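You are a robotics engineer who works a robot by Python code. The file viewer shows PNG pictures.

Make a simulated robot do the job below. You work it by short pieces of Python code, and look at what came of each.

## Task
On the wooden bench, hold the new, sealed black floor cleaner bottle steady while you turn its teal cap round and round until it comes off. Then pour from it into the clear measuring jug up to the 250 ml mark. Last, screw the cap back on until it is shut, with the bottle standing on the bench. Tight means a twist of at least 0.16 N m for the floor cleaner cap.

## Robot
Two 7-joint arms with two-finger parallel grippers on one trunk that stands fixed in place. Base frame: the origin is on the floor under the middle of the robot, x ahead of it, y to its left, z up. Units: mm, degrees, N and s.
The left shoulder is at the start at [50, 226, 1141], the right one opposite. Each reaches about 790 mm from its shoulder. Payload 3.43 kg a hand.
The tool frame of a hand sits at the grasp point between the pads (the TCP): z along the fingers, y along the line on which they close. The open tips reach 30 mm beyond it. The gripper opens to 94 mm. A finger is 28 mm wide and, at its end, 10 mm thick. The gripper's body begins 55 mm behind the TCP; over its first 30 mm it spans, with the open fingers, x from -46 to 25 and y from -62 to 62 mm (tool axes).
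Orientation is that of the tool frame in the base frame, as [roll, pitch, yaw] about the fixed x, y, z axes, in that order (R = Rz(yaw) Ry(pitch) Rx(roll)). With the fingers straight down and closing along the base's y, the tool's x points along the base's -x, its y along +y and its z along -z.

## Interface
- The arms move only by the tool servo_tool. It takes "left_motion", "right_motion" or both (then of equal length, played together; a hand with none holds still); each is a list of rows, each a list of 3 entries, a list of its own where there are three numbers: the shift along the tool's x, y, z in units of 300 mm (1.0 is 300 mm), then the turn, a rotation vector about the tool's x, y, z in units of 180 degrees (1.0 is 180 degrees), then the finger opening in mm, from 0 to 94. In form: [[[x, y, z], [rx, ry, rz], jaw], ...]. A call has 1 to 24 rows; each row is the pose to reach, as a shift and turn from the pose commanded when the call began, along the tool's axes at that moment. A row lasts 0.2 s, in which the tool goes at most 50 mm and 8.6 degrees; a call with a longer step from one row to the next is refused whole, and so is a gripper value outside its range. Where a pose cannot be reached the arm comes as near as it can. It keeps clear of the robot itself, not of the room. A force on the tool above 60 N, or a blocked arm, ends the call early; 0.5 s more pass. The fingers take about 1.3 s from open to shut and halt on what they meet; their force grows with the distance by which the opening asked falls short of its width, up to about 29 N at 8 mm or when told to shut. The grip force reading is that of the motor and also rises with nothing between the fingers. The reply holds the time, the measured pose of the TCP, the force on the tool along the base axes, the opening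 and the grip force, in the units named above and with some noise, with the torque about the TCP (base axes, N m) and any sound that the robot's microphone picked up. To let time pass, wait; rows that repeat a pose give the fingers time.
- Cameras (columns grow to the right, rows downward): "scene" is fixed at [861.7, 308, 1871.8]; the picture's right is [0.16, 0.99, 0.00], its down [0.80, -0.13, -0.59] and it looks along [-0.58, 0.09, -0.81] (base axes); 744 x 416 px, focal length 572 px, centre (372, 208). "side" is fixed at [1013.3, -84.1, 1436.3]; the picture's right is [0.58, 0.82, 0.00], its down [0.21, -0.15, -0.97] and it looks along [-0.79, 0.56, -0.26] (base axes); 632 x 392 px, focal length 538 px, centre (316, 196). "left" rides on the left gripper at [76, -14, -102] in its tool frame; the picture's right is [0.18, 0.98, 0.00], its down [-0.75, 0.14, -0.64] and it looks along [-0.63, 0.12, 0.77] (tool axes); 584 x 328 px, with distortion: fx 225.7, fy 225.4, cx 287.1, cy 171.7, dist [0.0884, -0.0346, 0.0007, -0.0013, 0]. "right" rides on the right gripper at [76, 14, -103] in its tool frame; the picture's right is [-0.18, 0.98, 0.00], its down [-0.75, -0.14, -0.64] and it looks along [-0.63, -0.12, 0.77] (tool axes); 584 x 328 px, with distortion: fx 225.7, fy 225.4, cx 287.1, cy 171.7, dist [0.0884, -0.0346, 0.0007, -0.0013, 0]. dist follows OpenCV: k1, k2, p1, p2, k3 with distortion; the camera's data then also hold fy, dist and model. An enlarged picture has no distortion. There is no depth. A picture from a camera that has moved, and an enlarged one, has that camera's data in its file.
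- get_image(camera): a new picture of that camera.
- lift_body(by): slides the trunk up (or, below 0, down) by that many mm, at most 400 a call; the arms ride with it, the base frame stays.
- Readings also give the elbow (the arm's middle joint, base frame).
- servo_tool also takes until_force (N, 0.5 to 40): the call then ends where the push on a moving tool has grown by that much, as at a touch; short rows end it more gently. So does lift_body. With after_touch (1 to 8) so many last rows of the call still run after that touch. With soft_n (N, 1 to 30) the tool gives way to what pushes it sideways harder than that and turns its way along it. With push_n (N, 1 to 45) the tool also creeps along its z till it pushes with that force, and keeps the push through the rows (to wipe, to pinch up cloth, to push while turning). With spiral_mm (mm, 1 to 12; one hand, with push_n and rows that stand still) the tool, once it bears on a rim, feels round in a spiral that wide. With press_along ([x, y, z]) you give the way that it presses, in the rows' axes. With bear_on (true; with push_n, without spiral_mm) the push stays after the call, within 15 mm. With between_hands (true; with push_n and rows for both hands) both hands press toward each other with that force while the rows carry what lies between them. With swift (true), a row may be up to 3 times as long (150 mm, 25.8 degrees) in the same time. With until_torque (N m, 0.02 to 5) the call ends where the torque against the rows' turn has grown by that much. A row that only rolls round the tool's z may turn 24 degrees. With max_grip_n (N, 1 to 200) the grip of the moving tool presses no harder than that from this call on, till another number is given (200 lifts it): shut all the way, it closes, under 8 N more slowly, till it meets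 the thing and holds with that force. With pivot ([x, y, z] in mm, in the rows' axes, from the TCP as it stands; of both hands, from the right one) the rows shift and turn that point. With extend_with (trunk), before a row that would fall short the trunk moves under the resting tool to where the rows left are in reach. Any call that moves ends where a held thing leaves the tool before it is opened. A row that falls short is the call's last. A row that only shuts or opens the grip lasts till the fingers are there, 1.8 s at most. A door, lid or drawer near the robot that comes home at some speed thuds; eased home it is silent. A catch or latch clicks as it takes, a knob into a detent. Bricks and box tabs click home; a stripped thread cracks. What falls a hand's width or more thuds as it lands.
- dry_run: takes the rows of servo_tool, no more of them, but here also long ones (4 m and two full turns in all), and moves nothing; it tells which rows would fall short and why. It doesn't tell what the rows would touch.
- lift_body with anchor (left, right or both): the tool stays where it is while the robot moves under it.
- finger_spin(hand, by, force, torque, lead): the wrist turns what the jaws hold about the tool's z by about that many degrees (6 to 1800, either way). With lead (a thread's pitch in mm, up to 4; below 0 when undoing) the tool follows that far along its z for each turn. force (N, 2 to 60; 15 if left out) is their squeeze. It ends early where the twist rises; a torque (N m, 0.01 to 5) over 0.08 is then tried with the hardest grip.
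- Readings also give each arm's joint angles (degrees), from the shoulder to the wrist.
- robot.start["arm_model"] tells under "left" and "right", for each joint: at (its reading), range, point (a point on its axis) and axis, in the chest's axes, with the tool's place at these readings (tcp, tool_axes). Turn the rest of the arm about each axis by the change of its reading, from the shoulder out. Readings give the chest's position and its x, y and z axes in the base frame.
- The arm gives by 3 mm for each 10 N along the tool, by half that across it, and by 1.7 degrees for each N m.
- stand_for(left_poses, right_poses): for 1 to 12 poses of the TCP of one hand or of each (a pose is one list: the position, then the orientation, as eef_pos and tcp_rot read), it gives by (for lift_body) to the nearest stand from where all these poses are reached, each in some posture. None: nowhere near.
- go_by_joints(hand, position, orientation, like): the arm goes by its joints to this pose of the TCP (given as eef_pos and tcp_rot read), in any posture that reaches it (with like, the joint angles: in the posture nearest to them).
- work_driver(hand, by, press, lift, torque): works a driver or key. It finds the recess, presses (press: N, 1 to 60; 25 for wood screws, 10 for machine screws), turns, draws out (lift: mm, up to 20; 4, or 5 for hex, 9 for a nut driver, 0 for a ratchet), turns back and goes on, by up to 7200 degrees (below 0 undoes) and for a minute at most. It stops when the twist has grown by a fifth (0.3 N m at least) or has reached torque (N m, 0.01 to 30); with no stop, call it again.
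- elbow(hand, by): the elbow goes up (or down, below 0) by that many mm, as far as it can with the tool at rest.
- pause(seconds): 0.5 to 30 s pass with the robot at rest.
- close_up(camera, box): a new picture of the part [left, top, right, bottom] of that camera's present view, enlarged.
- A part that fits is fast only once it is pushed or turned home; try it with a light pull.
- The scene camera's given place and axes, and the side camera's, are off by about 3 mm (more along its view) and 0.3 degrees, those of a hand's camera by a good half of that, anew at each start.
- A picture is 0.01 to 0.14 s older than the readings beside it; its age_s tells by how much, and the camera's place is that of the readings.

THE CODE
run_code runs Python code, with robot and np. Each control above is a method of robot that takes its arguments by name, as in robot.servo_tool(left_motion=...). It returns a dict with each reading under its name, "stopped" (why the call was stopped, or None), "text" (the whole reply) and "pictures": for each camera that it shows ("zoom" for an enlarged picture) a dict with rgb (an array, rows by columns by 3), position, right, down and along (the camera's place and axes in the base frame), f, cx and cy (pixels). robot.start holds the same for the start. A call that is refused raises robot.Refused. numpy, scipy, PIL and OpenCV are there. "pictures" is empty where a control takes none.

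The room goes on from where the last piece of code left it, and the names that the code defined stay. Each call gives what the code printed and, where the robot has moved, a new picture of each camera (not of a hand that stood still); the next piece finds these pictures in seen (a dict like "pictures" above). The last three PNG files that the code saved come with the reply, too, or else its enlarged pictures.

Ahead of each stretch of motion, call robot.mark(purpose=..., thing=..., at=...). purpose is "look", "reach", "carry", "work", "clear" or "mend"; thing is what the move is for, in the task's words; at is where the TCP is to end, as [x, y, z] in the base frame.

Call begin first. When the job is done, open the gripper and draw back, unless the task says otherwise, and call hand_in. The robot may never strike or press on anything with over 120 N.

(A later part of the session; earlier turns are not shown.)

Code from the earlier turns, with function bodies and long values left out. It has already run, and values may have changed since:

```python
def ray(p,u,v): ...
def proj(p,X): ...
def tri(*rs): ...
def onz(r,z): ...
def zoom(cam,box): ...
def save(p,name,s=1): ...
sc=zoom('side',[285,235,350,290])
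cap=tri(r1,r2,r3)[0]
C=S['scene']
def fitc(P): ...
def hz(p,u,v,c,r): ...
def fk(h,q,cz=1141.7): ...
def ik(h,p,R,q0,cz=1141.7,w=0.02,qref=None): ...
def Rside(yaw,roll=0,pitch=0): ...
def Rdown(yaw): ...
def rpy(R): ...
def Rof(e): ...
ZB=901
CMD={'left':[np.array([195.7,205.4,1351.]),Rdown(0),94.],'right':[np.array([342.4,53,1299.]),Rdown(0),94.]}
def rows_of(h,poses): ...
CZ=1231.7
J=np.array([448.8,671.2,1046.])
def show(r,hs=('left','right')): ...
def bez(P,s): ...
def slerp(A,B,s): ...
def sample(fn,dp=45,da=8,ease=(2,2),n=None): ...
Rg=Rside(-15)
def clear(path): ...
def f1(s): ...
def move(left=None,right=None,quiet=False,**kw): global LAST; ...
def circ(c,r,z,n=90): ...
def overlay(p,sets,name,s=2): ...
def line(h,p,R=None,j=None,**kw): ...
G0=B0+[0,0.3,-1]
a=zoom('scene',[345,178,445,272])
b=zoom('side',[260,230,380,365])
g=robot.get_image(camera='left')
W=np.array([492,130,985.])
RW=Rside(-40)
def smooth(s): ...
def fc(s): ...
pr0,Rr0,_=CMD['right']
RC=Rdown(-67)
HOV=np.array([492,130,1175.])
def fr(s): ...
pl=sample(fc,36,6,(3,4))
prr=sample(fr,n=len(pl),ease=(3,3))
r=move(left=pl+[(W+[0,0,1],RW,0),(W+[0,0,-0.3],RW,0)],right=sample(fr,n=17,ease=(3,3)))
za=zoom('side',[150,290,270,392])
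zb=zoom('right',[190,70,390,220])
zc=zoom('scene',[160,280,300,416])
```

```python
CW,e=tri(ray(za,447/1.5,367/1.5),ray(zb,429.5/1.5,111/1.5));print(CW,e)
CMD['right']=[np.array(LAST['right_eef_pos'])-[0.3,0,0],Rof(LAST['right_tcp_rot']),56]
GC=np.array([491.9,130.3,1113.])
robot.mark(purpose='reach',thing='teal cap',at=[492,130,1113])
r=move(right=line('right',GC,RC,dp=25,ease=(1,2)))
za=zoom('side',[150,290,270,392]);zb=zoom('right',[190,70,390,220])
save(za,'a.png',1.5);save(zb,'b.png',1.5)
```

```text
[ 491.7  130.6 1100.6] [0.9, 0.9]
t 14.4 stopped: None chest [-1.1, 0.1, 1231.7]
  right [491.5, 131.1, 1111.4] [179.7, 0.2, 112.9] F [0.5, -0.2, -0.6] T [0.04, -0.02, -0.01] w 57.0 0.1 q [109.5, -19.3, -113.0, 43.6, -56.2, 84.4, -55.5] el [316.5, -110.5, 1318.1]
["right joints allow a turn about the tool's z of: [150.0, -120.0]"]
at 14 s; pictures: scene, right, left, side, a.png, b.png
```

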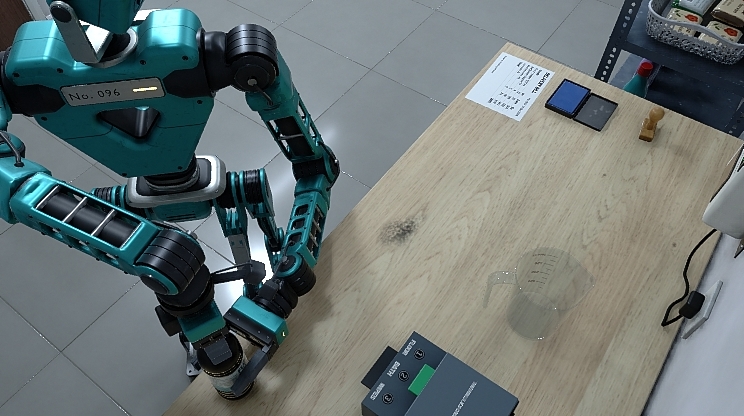

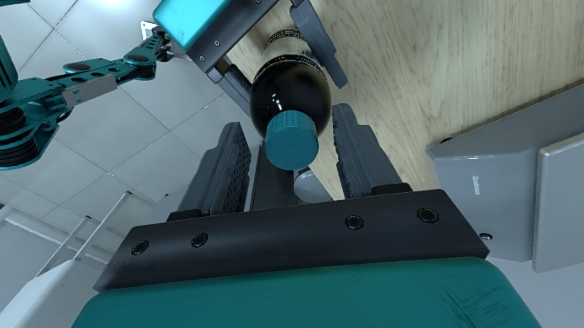

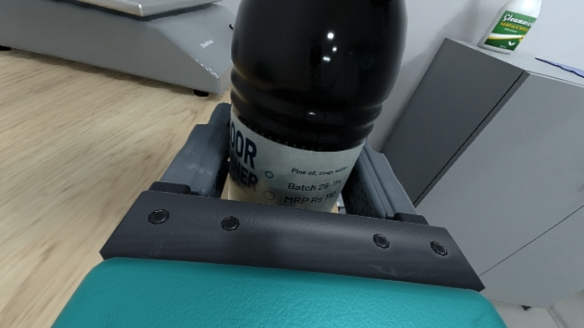

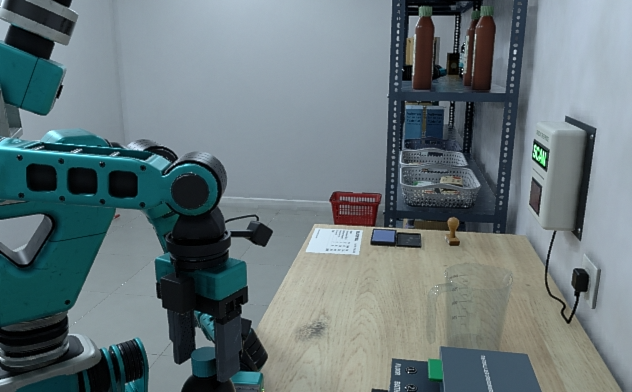

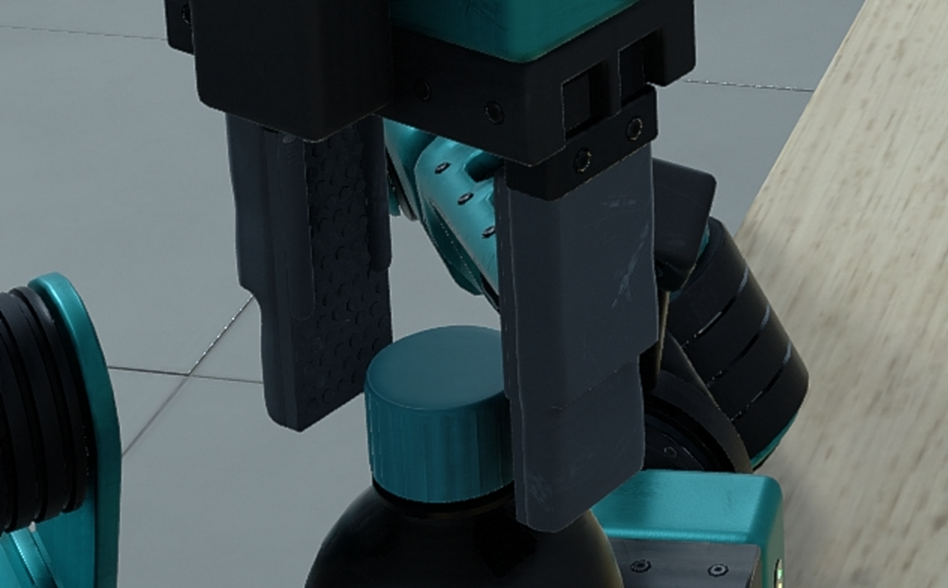

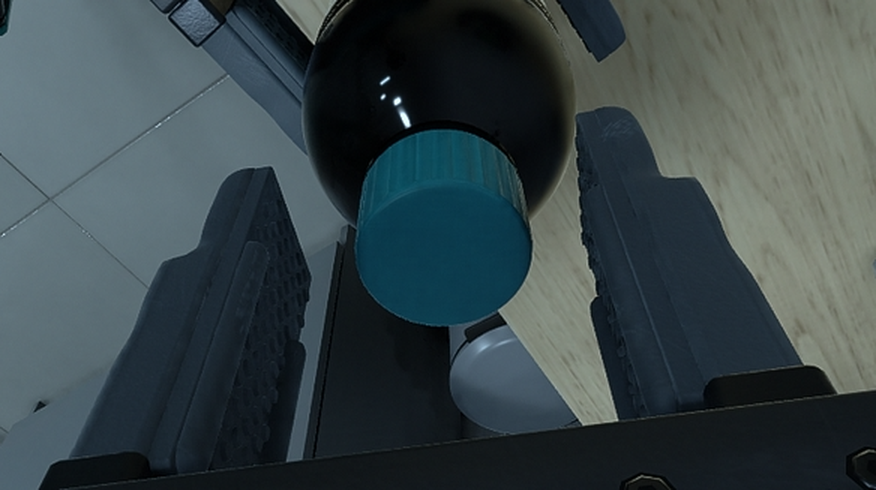

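```python
ZA0,ZB0=za,zb
robot.mark(purpose='work',thing='teal cap',at=[492,130,1118])
r=robot.finger_spin(hand='right',by=-360,force=30,torque=1.5,lead=-3);LAST=r;print(r['text'])
za=zoom('side',[150,290,270,392]);zb=zoom('right',[190,70,390,220])
save(za,'a.png',1.5);save(zb,'b.png',1.5)
```

```text
clock: 32.2
left_eef_pos: [492.0, 130.8, 986.4]
left_tcp_rot: [35.3, -89.8, 105.0]
left_contact_force: [0.7, 0.3, -3.6]
left_mean force: [-0.05, -0.01, -4.47]
left_torque: [-0.03, -0.01, 0.0]
left_grip_width: 70.5
left_gripper_force: 28.6
left_joint angles: [-1.7, 17.0, -8.2, 107.6, -96.4, 29.4, -63.4]
left_elbow: [61.3, 314.0, 941.0]
right_eef_pos: [492.2, 131.3, 1115.0]
right_tcp_rot: [-179.3, -0.8, 113.2]
right_contact_force: [0.6, -0.5, -0.4]
right_mean force: [-0.26, -0.04, -0.08]
right_torque: [-0.01, -0.01, 0.04]
right_grip_width: 48.3
right_gripper_force: 0.0
right_joint angles: [103.5, -18.6, -99.7, 40.5, -70.1, 91.0, -55.0]
right_elbow: [324.3, -110.6, 1293.0]
trunk travel left (down, up): [-259.0, 8.0]
chest position: [-0.6, 0.3, 1231.7]
chest axes: [[1.0, 0.0, -0.0003], [0.0, 1.0, -0.0001], [0.0003, 0.0001, 1.0]]
fingers rolled: -360.0
strokes: 4
at 32 s; pictures: scene, right, left, side, a.png, b.png
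```

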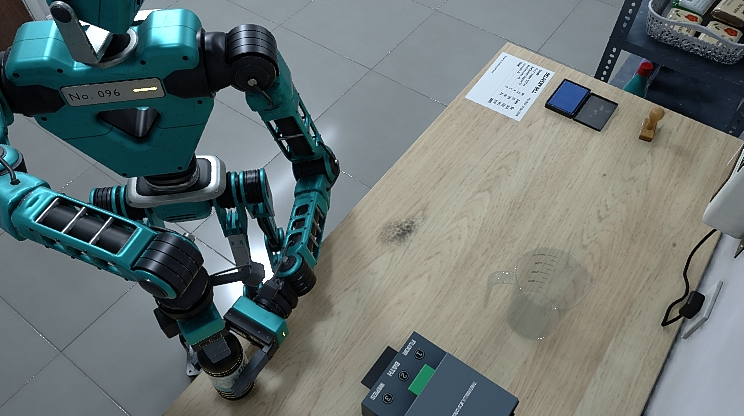

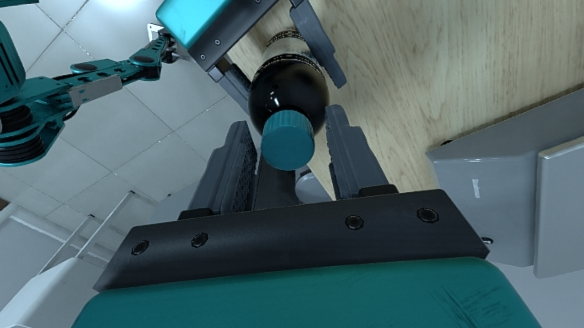

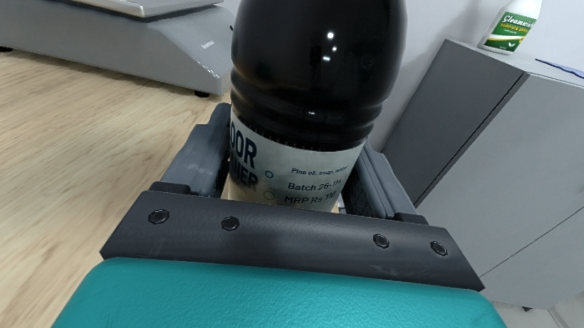

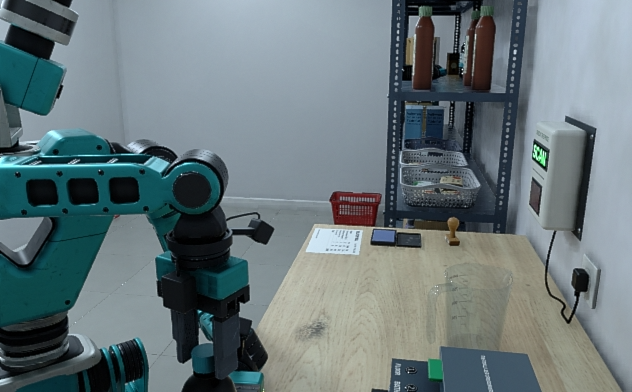

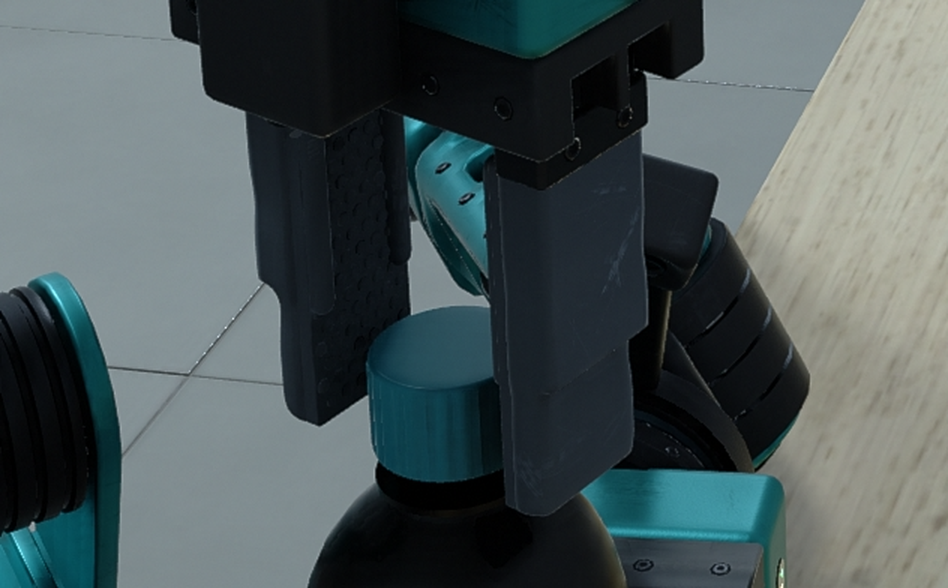

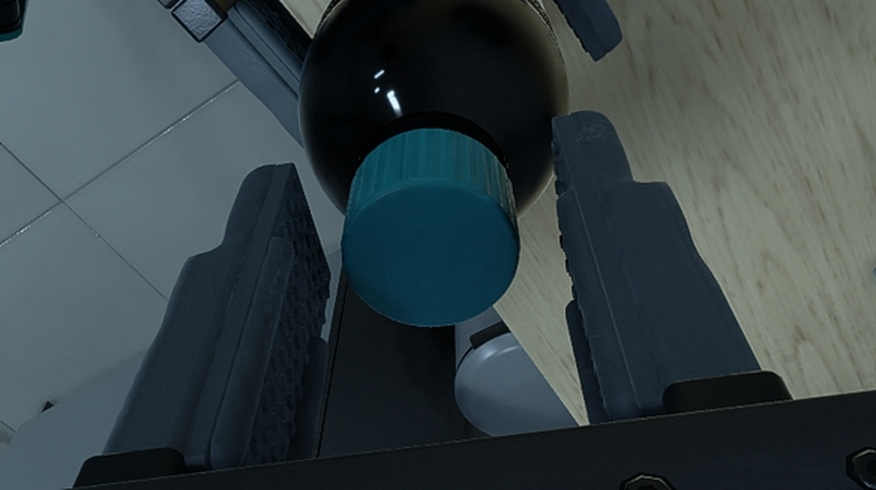

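```python
r=move(left=[(CMD['left'][0]+[0,0,-1.2],RW,0)])
r=robot.finger_spin(hand='right',by=-900,force=20,torque=1.5,lead=-4);LAST=r;print(r['text'])
za=zoom('side',[150,290,270,392]);zb=zoom('right',[190,70,390,220])
save(za,'a.png',1.5);save(zb,'b.png',1.5)
```

```text
t 32.5 stopped: None chest [-0.8, 0.2, 1231.7]
  left [492.0, 130.9, 986.1] [31.8, -89.9, 108.6] F [-0.1, -0.1, -1.1] T [0.06, 0.09, -0.02] w 70.5 29.0 q [-1.7, 17.0, -8.2, 107.5, -96.2, 29.4, -63.6] el [61.3, 314.0, 941.0]
["left joints allow a turn about the tool's z of: [110.0, -210.0]"]
clock: 45.0
left_eef_pos: [492.0, 130.8, 986.0]
left_tcp_rot: [41.6, -89.9, 98.6]
left_contact_force: [0.4, 0.3, 3.6]
left_torque: [0.05, 0.08, -0.03]
left_grip_width: 70.5
left_gripper_force: 28.3
left_joint angles: [-1.6, 17.1, -8.3, 107.5, -96.4, 29.4, -63.4]
left_elbow: [61.6, 309.5, 938.9]
right_eef_pos: [492.3, 131.1, 1121.8]
right_tcp_rot: [179.7, -0.6, -156.5]
right_contact_force: [0.7, 0.8, -0.4]
right_torque: [-0.01, -0.01, -0.01]
right_grip_width: 31.3
right_gripper_force: 19.0
right_joint angles: [101.0, -18.6, -92.0, 40.0, -78.4, 94.9, -144.7]
right_elbow: [325.1, -108.4, 1282.1]
trunk travel left (down, up): [-259.0, 8.0]
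chest position: [-1.0, 0.1, 1231.7]
chest axes: [[1.0, 0.0, 0.0002], [0.0, 1.0, 0.0001], [-0.0002, -0.0001, 1.0]]
fingers rolled: -270.0
strokes: 3
stopped: it has come off its thread and is still held
at 45 s; pictures: scene, right, left, side, a.png, b.png
```

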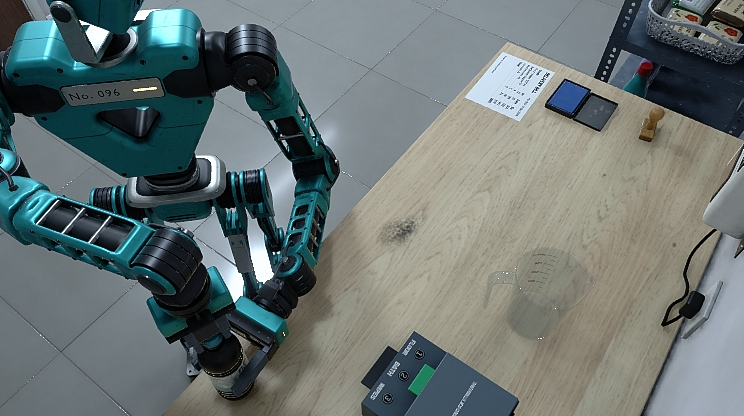

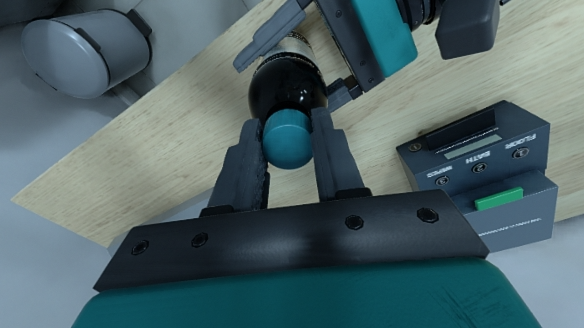

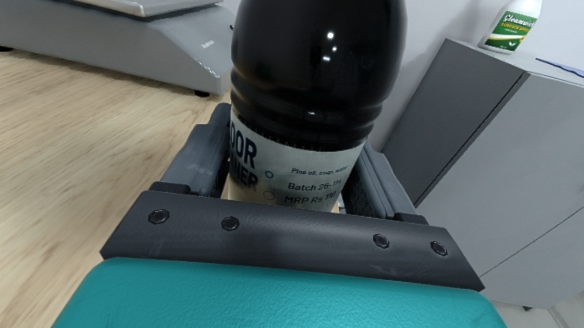

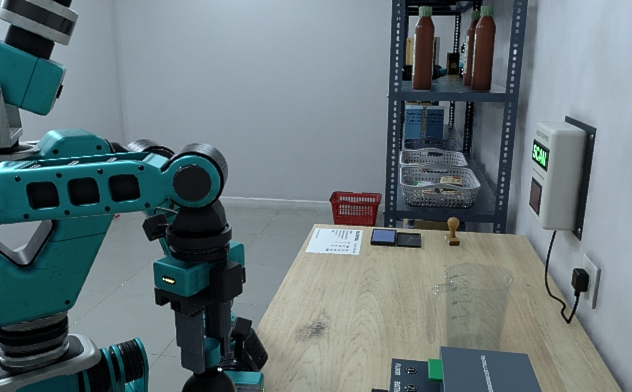

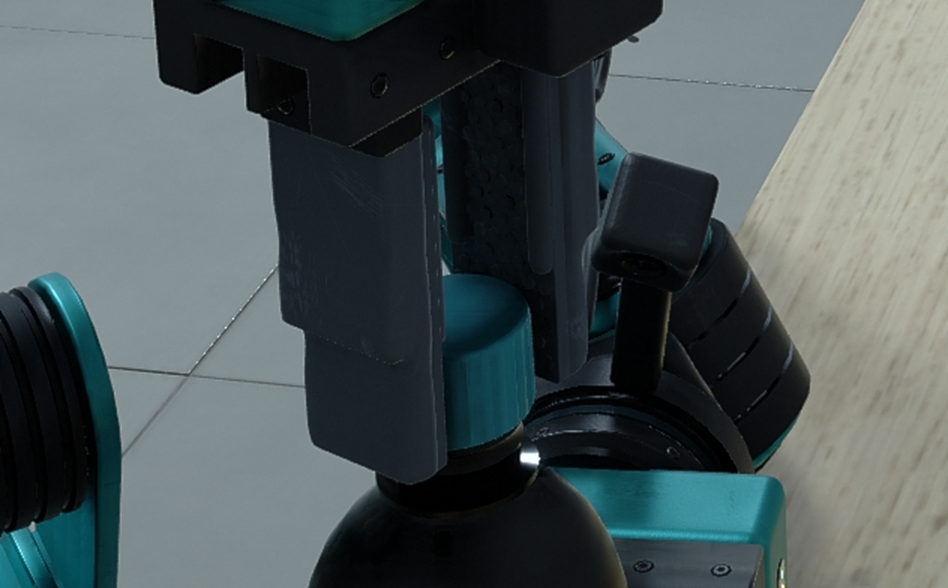

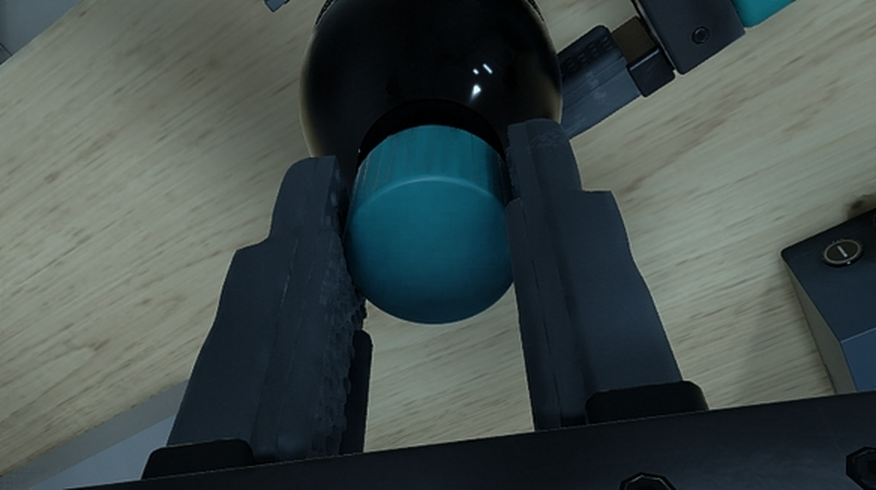

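```python
OFF=(np.array(LAST['right_eef_pos']),Rof(LAST['right_tcp_rot']));LOFF=(np.array(LAST['left_eef_pos']),Rof(LAST['left_tcp_rot']));ZA1,ZB1=za,zb
CMD['right']=[OFF[0].copy(),OFF[1],0]
robot.mark(purpose='carry',thing='teal cap',at=[491,130,1170])
R2=Rdown(23.5)
r=move(right=[(OFF[0]+[0,0,5],OFF[1],0),(OFF[0]+[0,0,14],OFF[1],0),(OFF[0]+[0,0,28],R2,0),(OFF[0]+[-1,-1,42],R2,0),(OFF[0]+[-1,-1,48],R2,0)]);show(r,['left'])
za=zoom('side',[150,290,270,392]);zb=zoom('right',[190,70,390,220]);zc=zoom('scene',[160,280,300,416])
save(za,'a.png',1.5);save(zb,'b.png',1.5);save(zc,'c.png',1.5)
```

```text
t 46.6 stopped: None chest [-1.1, 0.1, 1231.7]
  right [492.8, 129.7, 1171.4] [180.0, -0.2, -156.4] F [0.0, 0.2, 0.0] T [0.0, 0.01, 0.0] w 31.2 28.7 q [106.0, -20.6, -89.6, 34.5, -76.9, 99.6, -147.2] el [318.2, -96.0, 1308.2]
["right joints allow a turn about the tool's z of: [320.0, -20.0]"]
t 46.6 stopped: None chest [-1.1, 0.1, 1231.7]
  left [492.1, 130.8, 986.0] [50.4, -89.9, 89.7] F [1.3, 1.9, 3.9] T [0.11, 0.08, -0.07] w 70.5 29.0 q [-1.6, 17.1, -8.3, 107.5, -96.4, 29.4, -63.3] el [61.6, 309.5, 938.9]
at 47 s; pictures: scene, right, left, side, a.png, b.png, c.png
```

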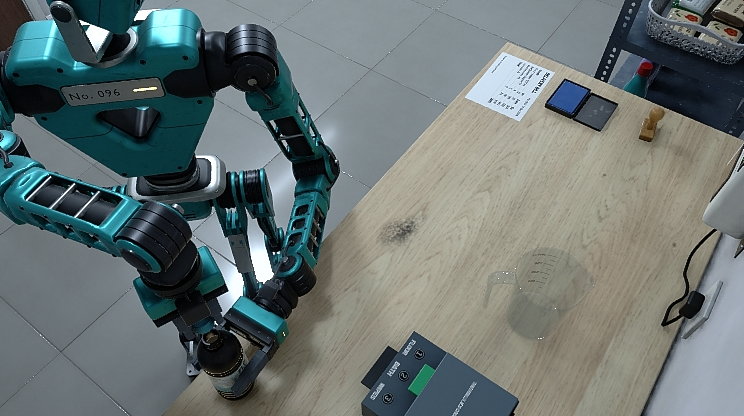

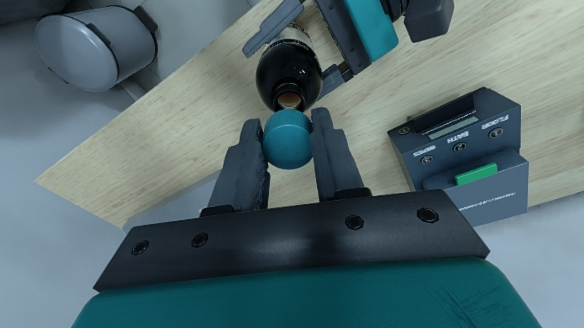

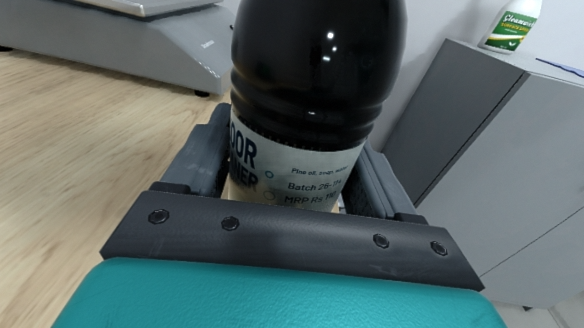

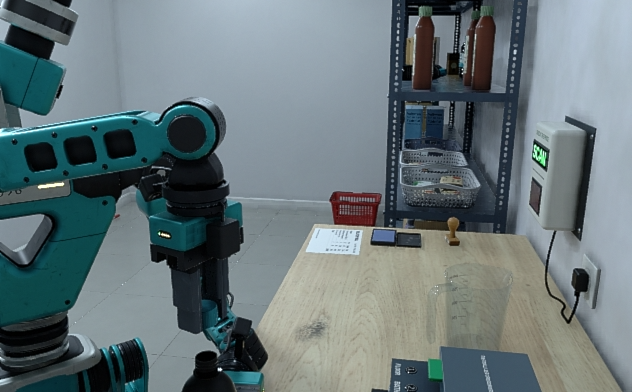

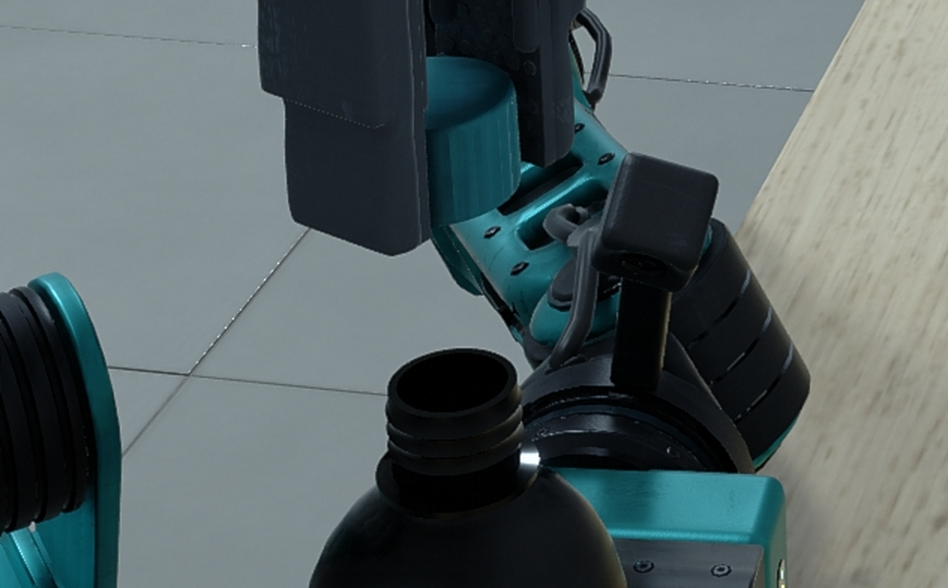

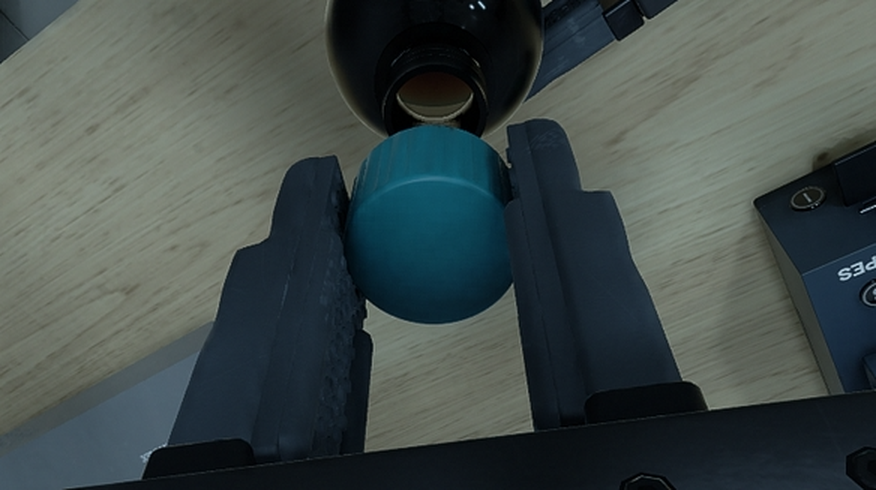

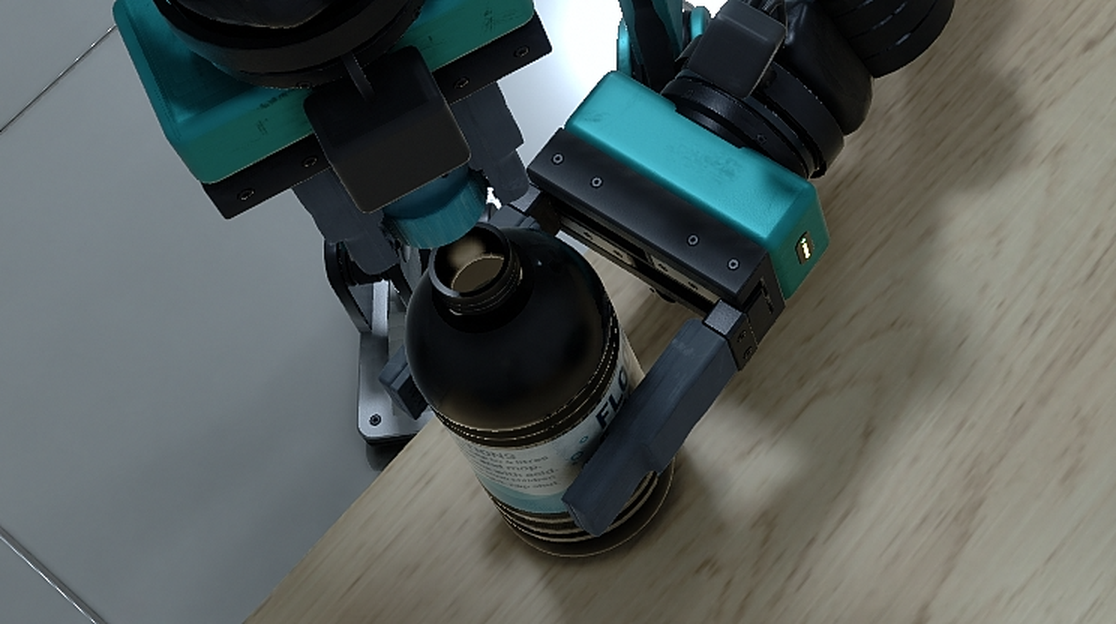

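```python
print('lip',tri(ray(za,453/1.5,382/1.5),ray(zc,471/1.5,260/1.5)))
# silhouette profile check
prof=np.array([[902,27],[907,31.8],[1040,32],[1050,30.6],[1058,27.6],[1065,23.4],[1071,18],[1075,13.5],[1098,13]])
overlay(sc,[np.vstack([circ(cap,r_,z_,60) for z_,r_ in prof[2:-1]])],'a.png',1.5)
g=np.mgrid[-32:32:1.,-32:32:1.,902.5:1098:1.].reshape(3,-1).T+[.5,.5,0]
ins=g[np.hypot(g[:,0],g[:,1])<np.interp(g[:,2],prof[:,0],prof[:,1])-np.where(g[:,2]>1074,2,0.8)]
print('cap ml',len(ins)/1000)
def keep(t):
    t=np.radians(t);return ((ins[:,2]-1098)*np.cos(t)-(ins[:,0]-11)*np.sin(t)<0).sum()/1000
print({t:round(keep(t)) for t in(30,40,45,50,55,60,65,70,72,74,76,78,80,81,82,83,84,85,86,88,90)})
YP=33;mP=Rside(YP)[:,1];LIP=np.array([112.,12,0])
def pourpose(t):
    R=Rside(YP,t);s=np.interp(t,[20,35,45,60,70,90],[-15,12,24,30,32,34]);h=np.interp(t,[20,35,45,60,70,80,90],[90,84,72,54,44,35,30])
    lip=J-mP*(58.5-s)+[0,0,h];return lip-R@LIP,R,0
bp=np.vstack([np.stack([np.full(36,z-986),r_*np.cos(np.linspace(0,6.28,36)),r_*np.sin(np.linspace(0,6.28,36))],1) for z in np.arange(902,1099,4) for r_ in [np.interp(z,prof[:,0],prof[:,1])+3]])
hp=np.array([[x,y,z] for x in(-14,0,14) for y in(-52,52) for z in(30,0,-30,-55)]+[[x,y,z] for x in(-46,25) for y in(-62,0,62) for z in(-55,-100)]+[[100,y,z] for y in(-35,10) for z in(-80,-125)])
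def clr(p,R):
    X=np.vstack([bp,hp])@R.T+p
    dj=np.hypot(np.maximum(np.hypot(X[:,0]-J[0],X[:,1]-J[1])-59,0),np.maximum(X[:,2]-1046,0)).min()
    ds=np.hypot(np.maximum(np.hypot(X[:,0]-464,X[:,1]-722)-20,0),np.maximum(X[:,2]-1046,0)).min()
    dh=np.hypot(np.maximum(np.hypot(X[:,0]-429,X[:,1]-580)-12,0),np.maximum(X[:,2]-1042,0)).min()
    return round(min(dj,ds,dh)),round(X[:,2].min()-ZB)
print([(t,clr(*pourpose(t)[:2])) for t in range(20,91,5)])
PP=pourpose(20);print(PP[0])
Wc=CMD['left'][0].copy()
def fj(s):
    p=bez([Wc,Wc+[0,0,30],[270,330,1020],[180,680,1040],PP[0]],s)
    return p,Rside(-40+(YP+40)*smooth(np.clip((s-.1)/.9,0,1)),20*smooth(np.clip((s-.7)/.3,0,1))),0
pj=sample(fj,42,7,(4,4));print(len(pj))
q=np.array(LAST['left_joint angles'])
for p,R,j in pj:
    q,e=ik('left',p,R,q,CZ);print(p,q,round(e,1),fk('left',q,CZ)[2][3],clr(p,R))
print(robot.dry_run(left_motion=rows_of('left',pj[1::2]+[pj[-1]]+[pourpose(t) for t in(35,50,65,75,85,92)]))['text'])
```

```text
lip (array([ 490.7,  131.3, 1096.6]), [0.2, 0.2])
cap ml 498.8
{30: 496, 40: 495, 45: 495, 50: 492, 55: 486, 60: 477, 65: 463, 70: 441, 72: 428, 74: 413, 76: 393, 78: 365, 80: 331, 81: 313, 82: 293, 83: 274, 84: 254, 85: 233, 86: 213, 88: 173, 90: 134}
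[(20, (10, 45)), (25, (11, 48)), (30, (11, 52)), (35, (11, 58)), (40, (13, 61)), (45, (11, 66)), (50, (11, 71)), (55, (10, 73)), (60, (9, 77)), (65, (9, 82)), (70, (9, 88)), (75, (10, 95)), (80, (10, 103)), (85, (11, 114)), (90, (13, 125))]
[ 381.8  774.4 1034.9]
22
[488.3 133.5 989.6] [ -2.3  17.8  -7.9 108.7 -96.5  29.7 -62.6] 0.0 [ 58.4 315.7 940.9] (323, 5)
[477.4 144.6 995.3] [ -4.5  19.3  -6.1 111.4 -95.6  30.3 -61.8] 0.0 [ 47.4 324.1 943.6] (312, 10)
[ 460.9  162.7 1000.3] [ -8.6  21.   -3.  115.1 -94.2  30.3 -61.5] 0.0 [ 27.5 333.3 947.8] (294, 15)
[ 439.8  188.1 1004.9] [-14.5  22.1   1.7 119.5 -92.5  29.6 -61.9] 0.0 [ -1.2 340.4 954.4] (273, 20)
[ 414.9  221.1 1009.2] [-22.   21.9   8.5 123.9 -89.4  28.9 -63.7] 0.0 [-36.9 341.8 964. ] (250, 24)
[ 391.5  255.4 1012.7] [-28.7  20.1  15.7 127.  -85.2  29.1 -66.7] 0.0 [-69.3 335.2 973.9] (232, 28)
[ 369.9  290.8 1015.8] [-34.   17.2  23.1 128.9 -80.7  30.  -69.9] 0.0 [-95.9 322.8 982.7] (216, 31)
[ 349.9  327.2 1018.4] [-37.7  14.   30.1 129.6 -76.4  31.4 -72.6] 0.0 [-115.2  309.   989.8] (198, 33)
[ 331.8  364.6 1020.9] [-39.9  11.4  36.6 129.2 -72.8  32.4 -74.2] 0.0 [-127.4  297.4  994.9] (168, 36)
[ 315.7  402.9 1023.2] [-41.    9.8  42.5 127.8 -69.9  32.9 -74.8] 0.0 [-133.8  290.8  997.9] (138, 38)
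[ 301.9  442.2 1025.3] [-41.3   9.4  47.6 125.6 -68.   32.6 -74.5] 0.0 [-135.9  289.9  999.3] (117, 40)
[ 290.8  482.2 1027.4] [-40.9  10.3  51.7 122.6 -67.   31.4 -73.6] 0.0 [-134.7  295.1  999.8] (108, 42)
[ 282.7  523.  1029.3] [-40.2  12.3  54.9 118.8 -66.8  29.4 -72.1] 0.0 [-130.7  306.  1000.2] (110, 44)
[ 278.4  564.3 1031. ] [-39.2  15.3  57.  114.4 -67.3  26.7 -70.2] 0.0 [-124.1  322.1 1001.3] (103, 46)
[ 278.5  605.9 1032.6] [-37.7  19.3  58.2 109.2 -68.8  23.5 -69.1] 0.0 [-113.7  342.1 1002.9] (88, 47)
[ 284.3  647.1 1034. ] [-35.4  24.   58.3 103.2 -71.2  20.4 -69.8] 0.0 [ -98.3  364.9 1005.1] (72, 47)
[ 297.   686.6 1035. ] [-32.   29.4  57.1  96.1 -74.   17.5 -72. ] 0.0 [ -76.7  389.2 1008.3] (43, 46)
[ 317.7  722.6 1035.6] [-26.7  34.8  54.7  87.9 -76.3  15.5 -75.7] 0.0 [ -47.6  412.6 1012.1] (22, 46)
[ 340.1  747.2 1035.6] [-20.6  38.8  51.8  80.6 -77.3  15.  -79.8] 0.0 [ -18.1  428.2 1014.8] (13, 45)
[ 360.   762.3 1035.3] [-14.6  41.2  49.2  74.8 -77.4  15.4 -83.6] 0.0 [   7.5  437.2 1016.9] (12, 45)
[ 374.3  770.7 1035. ] [-10.1  42.5  47.4  70.7 -77.1  16.1 -86.4] 0.0 [  25.9  441.8 1018.6] (12, 45)
[ 381.8  774.4 1034.9] [ -7.7  43.1  46.5  68.6 -76.9  16.5 -87.9] 0.0 [  35.4  443.7 1019.7] (10, 45)
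every row is in reach
at 47 s; pictures: scene, side, a.png
```

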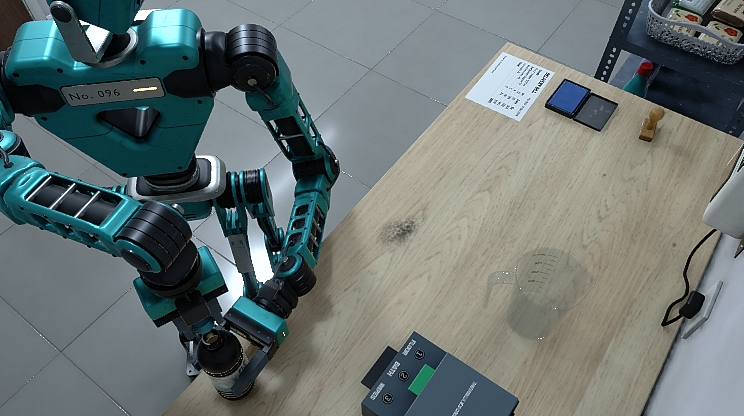

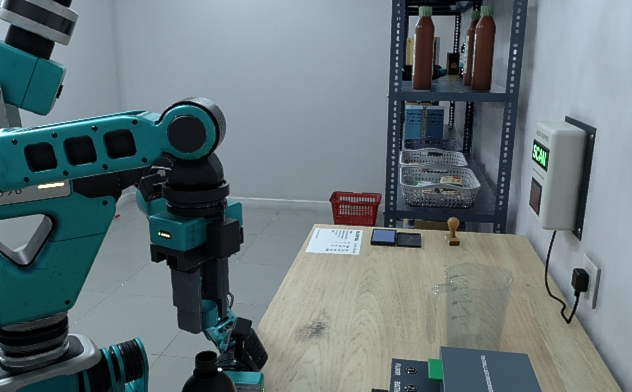

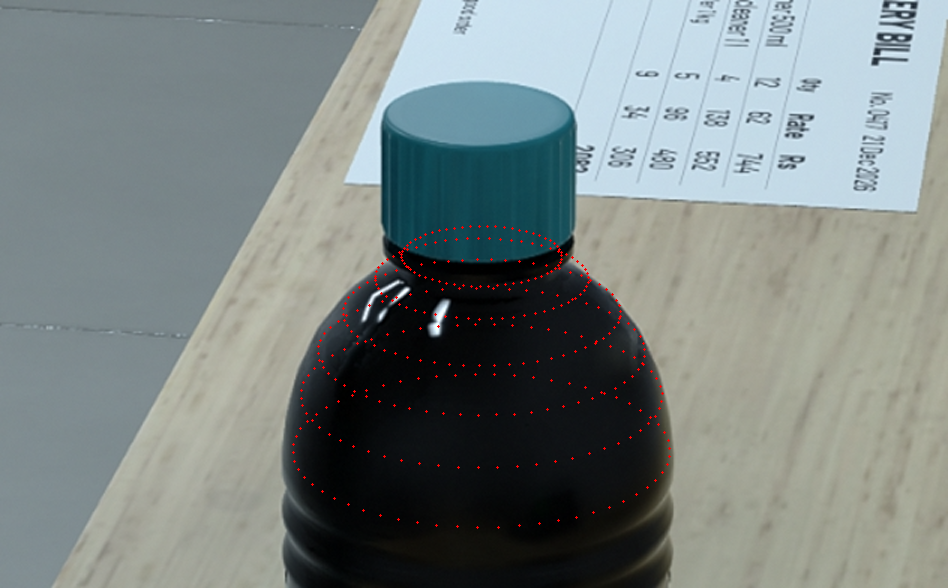

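```python
def pourpose(t):
    R=Rside(YP,t);s=np.interp(t,[20,35,45,60,70,90],[-30,3,20,30,32,34]);h=np.interp(t,[20,35,45,60,70,80,90],[88,82,73,58,48,38,32])
    lip=J-mP*(58.5-s)+[0,0,h];return lip-R@LIP,R,0
PP=pourpose(20);W1=Wc+[0,0,6]
def fj(s):
    p=bez([W1,W1+[0,0,24],[270,330,1020],[175,690,1040],PP[0]],s)
    return p,Rside(-40+(YP+40)*smooth(np.clip((s-.1)/.9,0,1)),20*smooth(np.clip((s-.7)/.3,0,1))),0
pj=[(W1,RW,0)]+sample(fj,42,7,(4,4),n=23)
print([clr(p,R) for p,R,j in pj][-8:],[(t,clr(*pourpose(t)[:2])[0]) for t in range(20,91,5)])
robot.mark(purpose='carry',thing='floor cleaner bottle',at=[float(round(v)) for v in PP[0]])
r=move(left=pj);print(PP[0])
r=robot.pause(seconds=1.5);print({k:v for k,v in r.items() if k.startswith('left')})
JB=[400,215,540,355];CB=[460,150,620,350]
za=zoom('side',JB);zc=zoom('scene',CB);save(za,'a.png',1.5);save(zc,'b.png',1.5)
```

```text
[(86, 46), (68, 46), (45, 45), (31, 44), (26, 44), (27, 43), (27, 43), (25, 43)] [(20, 25), (25, 24), (30, 22), (35, 20), (40, 18), (45, 14), (50, 14), (55, 13), (60, 12), (65, 13), (70, 12), (75, 12), (80, 12), (85, 14), (90, 14)]
t 51.8 stopped: None chest [-0.8, 0.7, 1232.0]
  left [370.2, 786.7, 1032.5] [-89.9, -70.5, -56.8] F [0.7, -0.1, -3.7] T [-0.06, -0.03, -0.02] w 70.5 28.7 q [-6.9, 43.1, 48.8, 65.7, -73.3, 19.1, -92.8] el [41.0, 445.1, 1020.7]
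["left joints allow a turn about the tool's z of: [80.0, -360.0]"]
[ 373.6  787.  1032.9]
{'left_eef_pos': [370.7, 786.4, 1032.6], 'left_tcp_rot': [-89.9, -70.4, -56.7], 'left_contact_force': [0.5, -0.6, -5.2], 'left_mean force': [-0.35, 0.06, -4.04], 'left_torque': [-0.01, -0.02, -0.02], 'left_grip_width': 70.5, 'left_gripper_force': 29.0, 'left_joint angles': [-6.8, 43.1, 48.7, 65.7, -73.3, 19.1, -92.7], 'left_elbow': [41.0, 445.1, 1020.7]}
at 53 s; pictures: scene, left, side, a.png, b.png
```

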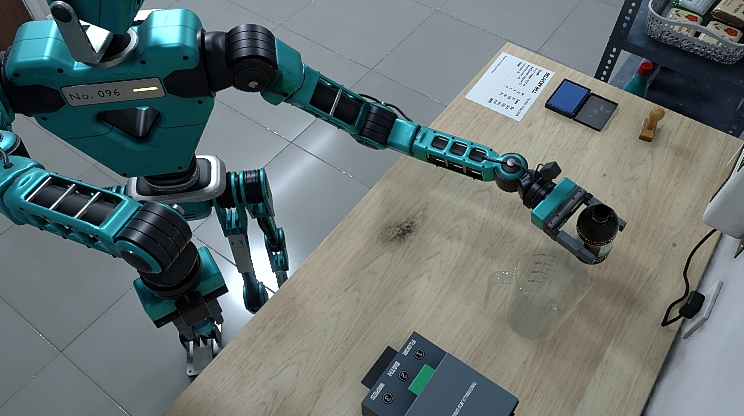

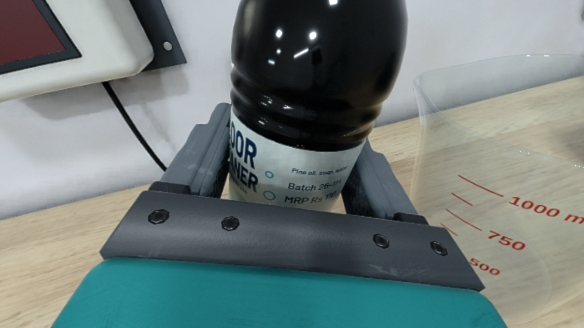

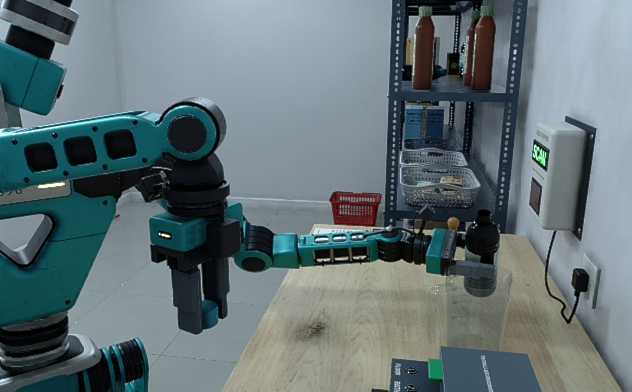

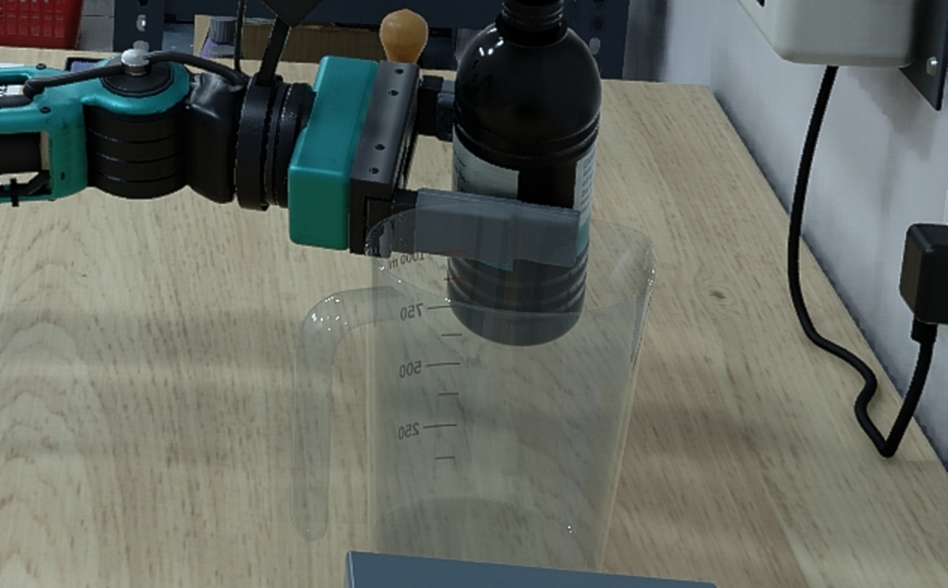

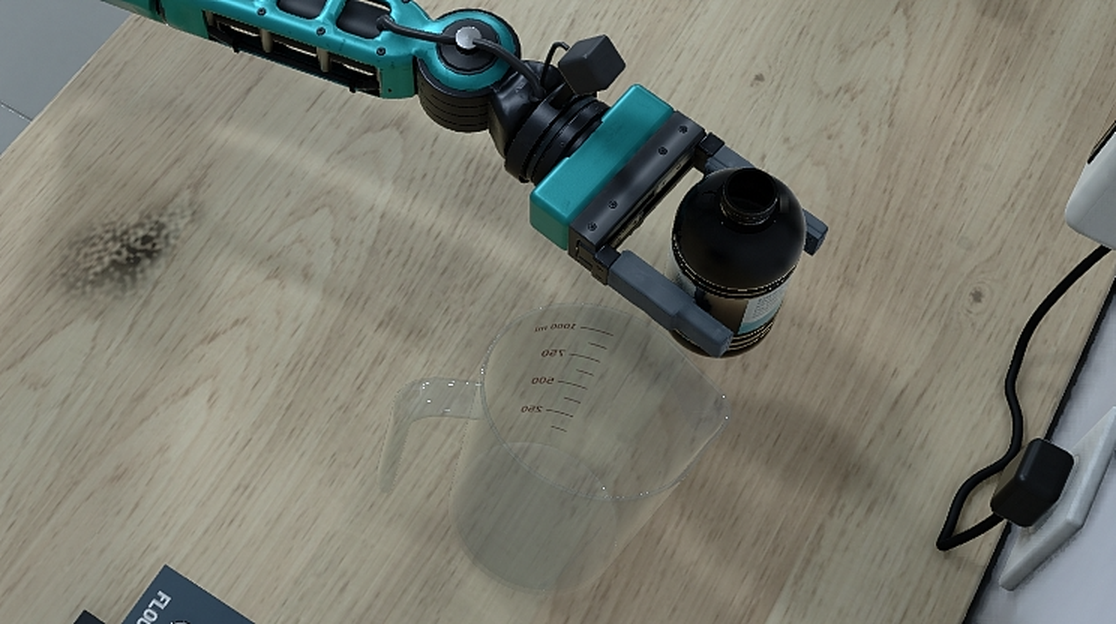

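```python
CMD['left'][0]=np.array([370.7,786.4,1032.6])
def pourpose(t):
    R=Rside(YP,t);s=np.interp(t,[20,35,45,60,70,90,100],[-30,3,20,30,33,38,40]);h=np.interp(t,[20,35,45,60,70,80,90,100],[88,82,73,58,48,38,32,30])
    lip=J-mP*(58.5-s)+[0,0,h];return lip-R@LIP,R,0
robot.mark(purpose='work',thing='floor cleaner bottle, pour into the measuring jug',at=[float(round(v)) for v in pourpose(88)[0]])
JZ=[430,285,520,350];CZB=[490,240,600,345]
E1=zoom('side',JZ);E2=zoom('scene',CZB)
ts=[22,26,31,37,43,49,54,58,62,65,67,69,70]
r=move(left=[pourpose(t) for t in ts]);print(pourpose(70)[0])
za=zoom('side',JB);zc=zoom('scene',CB);save(za,'a.png',1.5);save(zc,'b.png',1.5)
```

```text
t 56.0 stopped: None chest [-0.8, 0.6, 1231.9]
  left [375.5, 784.6, 1066.6] [-90.1, -20.3, -56.9] F [0.1, 0.1, -3.8] T [-0.06, -0.03, -0.02] w 70.5 28.7 q [-9.7, 46.4, 48.5, 70.1, -85.0, 17.8, -125.9] el [29.9, 454.5, 1034.2]
["left joints allow a turn about the tool's z of: [40.0, -360.0]"]
[ 375.4  784.3 1067. ]
at 56 s; pictures: scene, left, side, a.png, b.png
```

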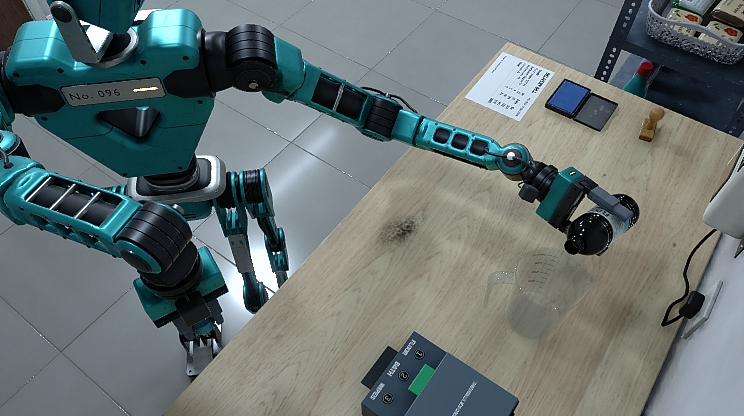

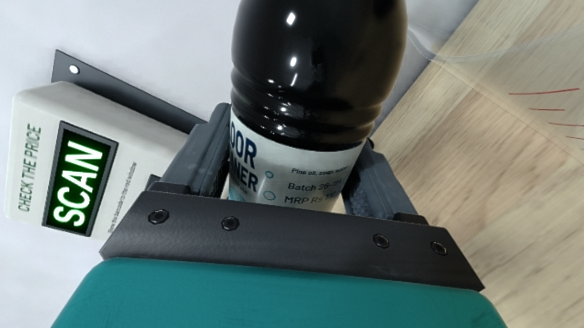

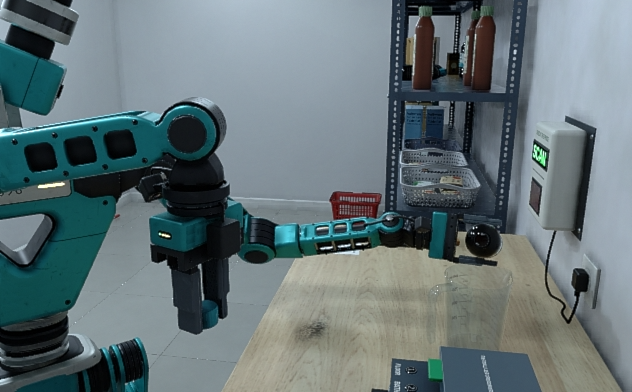

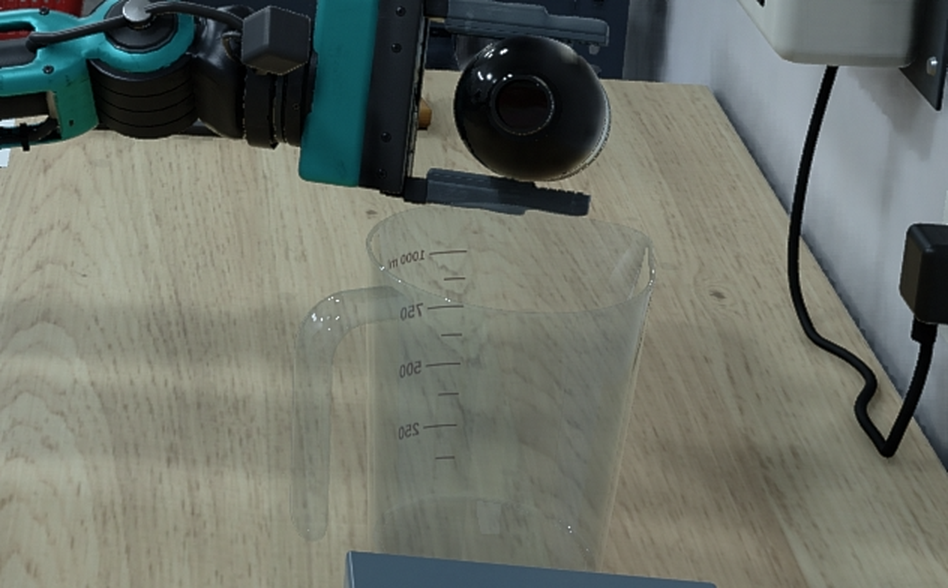

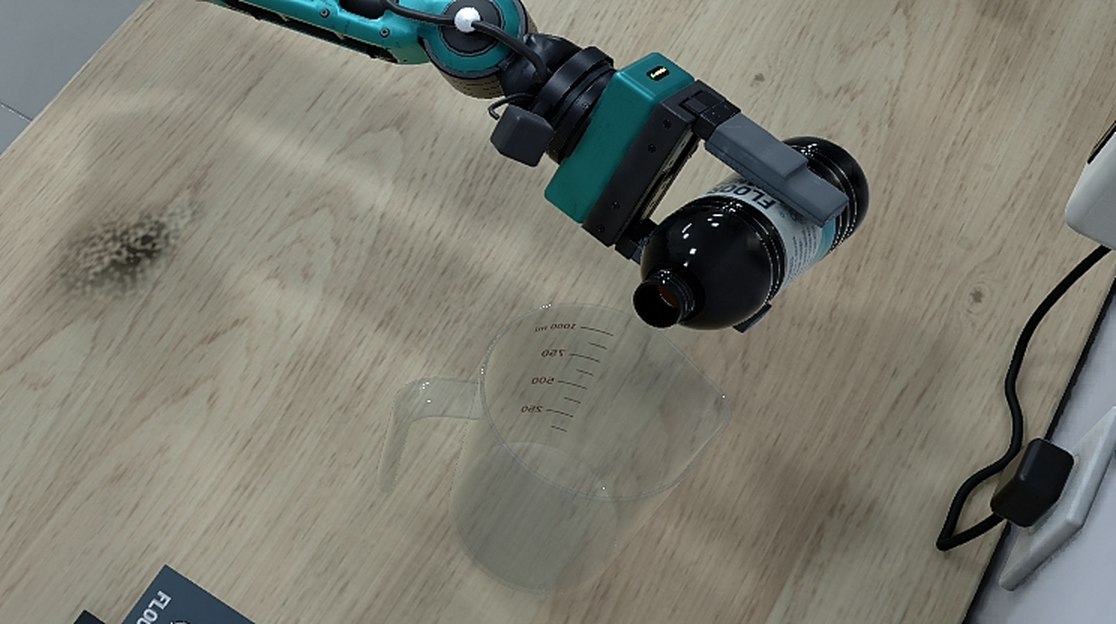

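```python
M,e=tri(ray(za,523/1.5,105/1.5),ray(zc,657/1.5,304/1.5));print(M,e,M-J)
assert np.hypot(*(M-J)[:2])<35
E1=zoom('side',JZ);E2=zoom('scene',CZB)
ts=[71,72,73,74,75,75.8,76.6,77.3,78,78.7,79.4,80]
r=move(left=[pourpose(t) for t in ts])
za=zoom('side',JB);zc=zoom('scene',CB);save(za,'a.png',1.5);save(zc,'b.png',1.5)
```

```text
[ 431.5  697.2 1103.9] [0.3, 0.3] [-17.3  26.   57.9]
t 60.0 stopped: None chest [-0.7, 0.7, 1232.0]
  left [375.3, 785.0, 1075.0] [-90.2, -10.3, -56.7] F [0.6, -0.6, -3.9] T [-0.05, -0.02, 0.0] w 70.5 28.7 q [-11.1, 47.6, 48.5, 71.0, -87.3, 17.3, -131.8] el [26.3, 461.3, 1040.6]
["left joints allow a turn about the tool's z of: [40.0, -360.0]"]
at 60 s; pictures: scene, left, side, a.png, b.png
```

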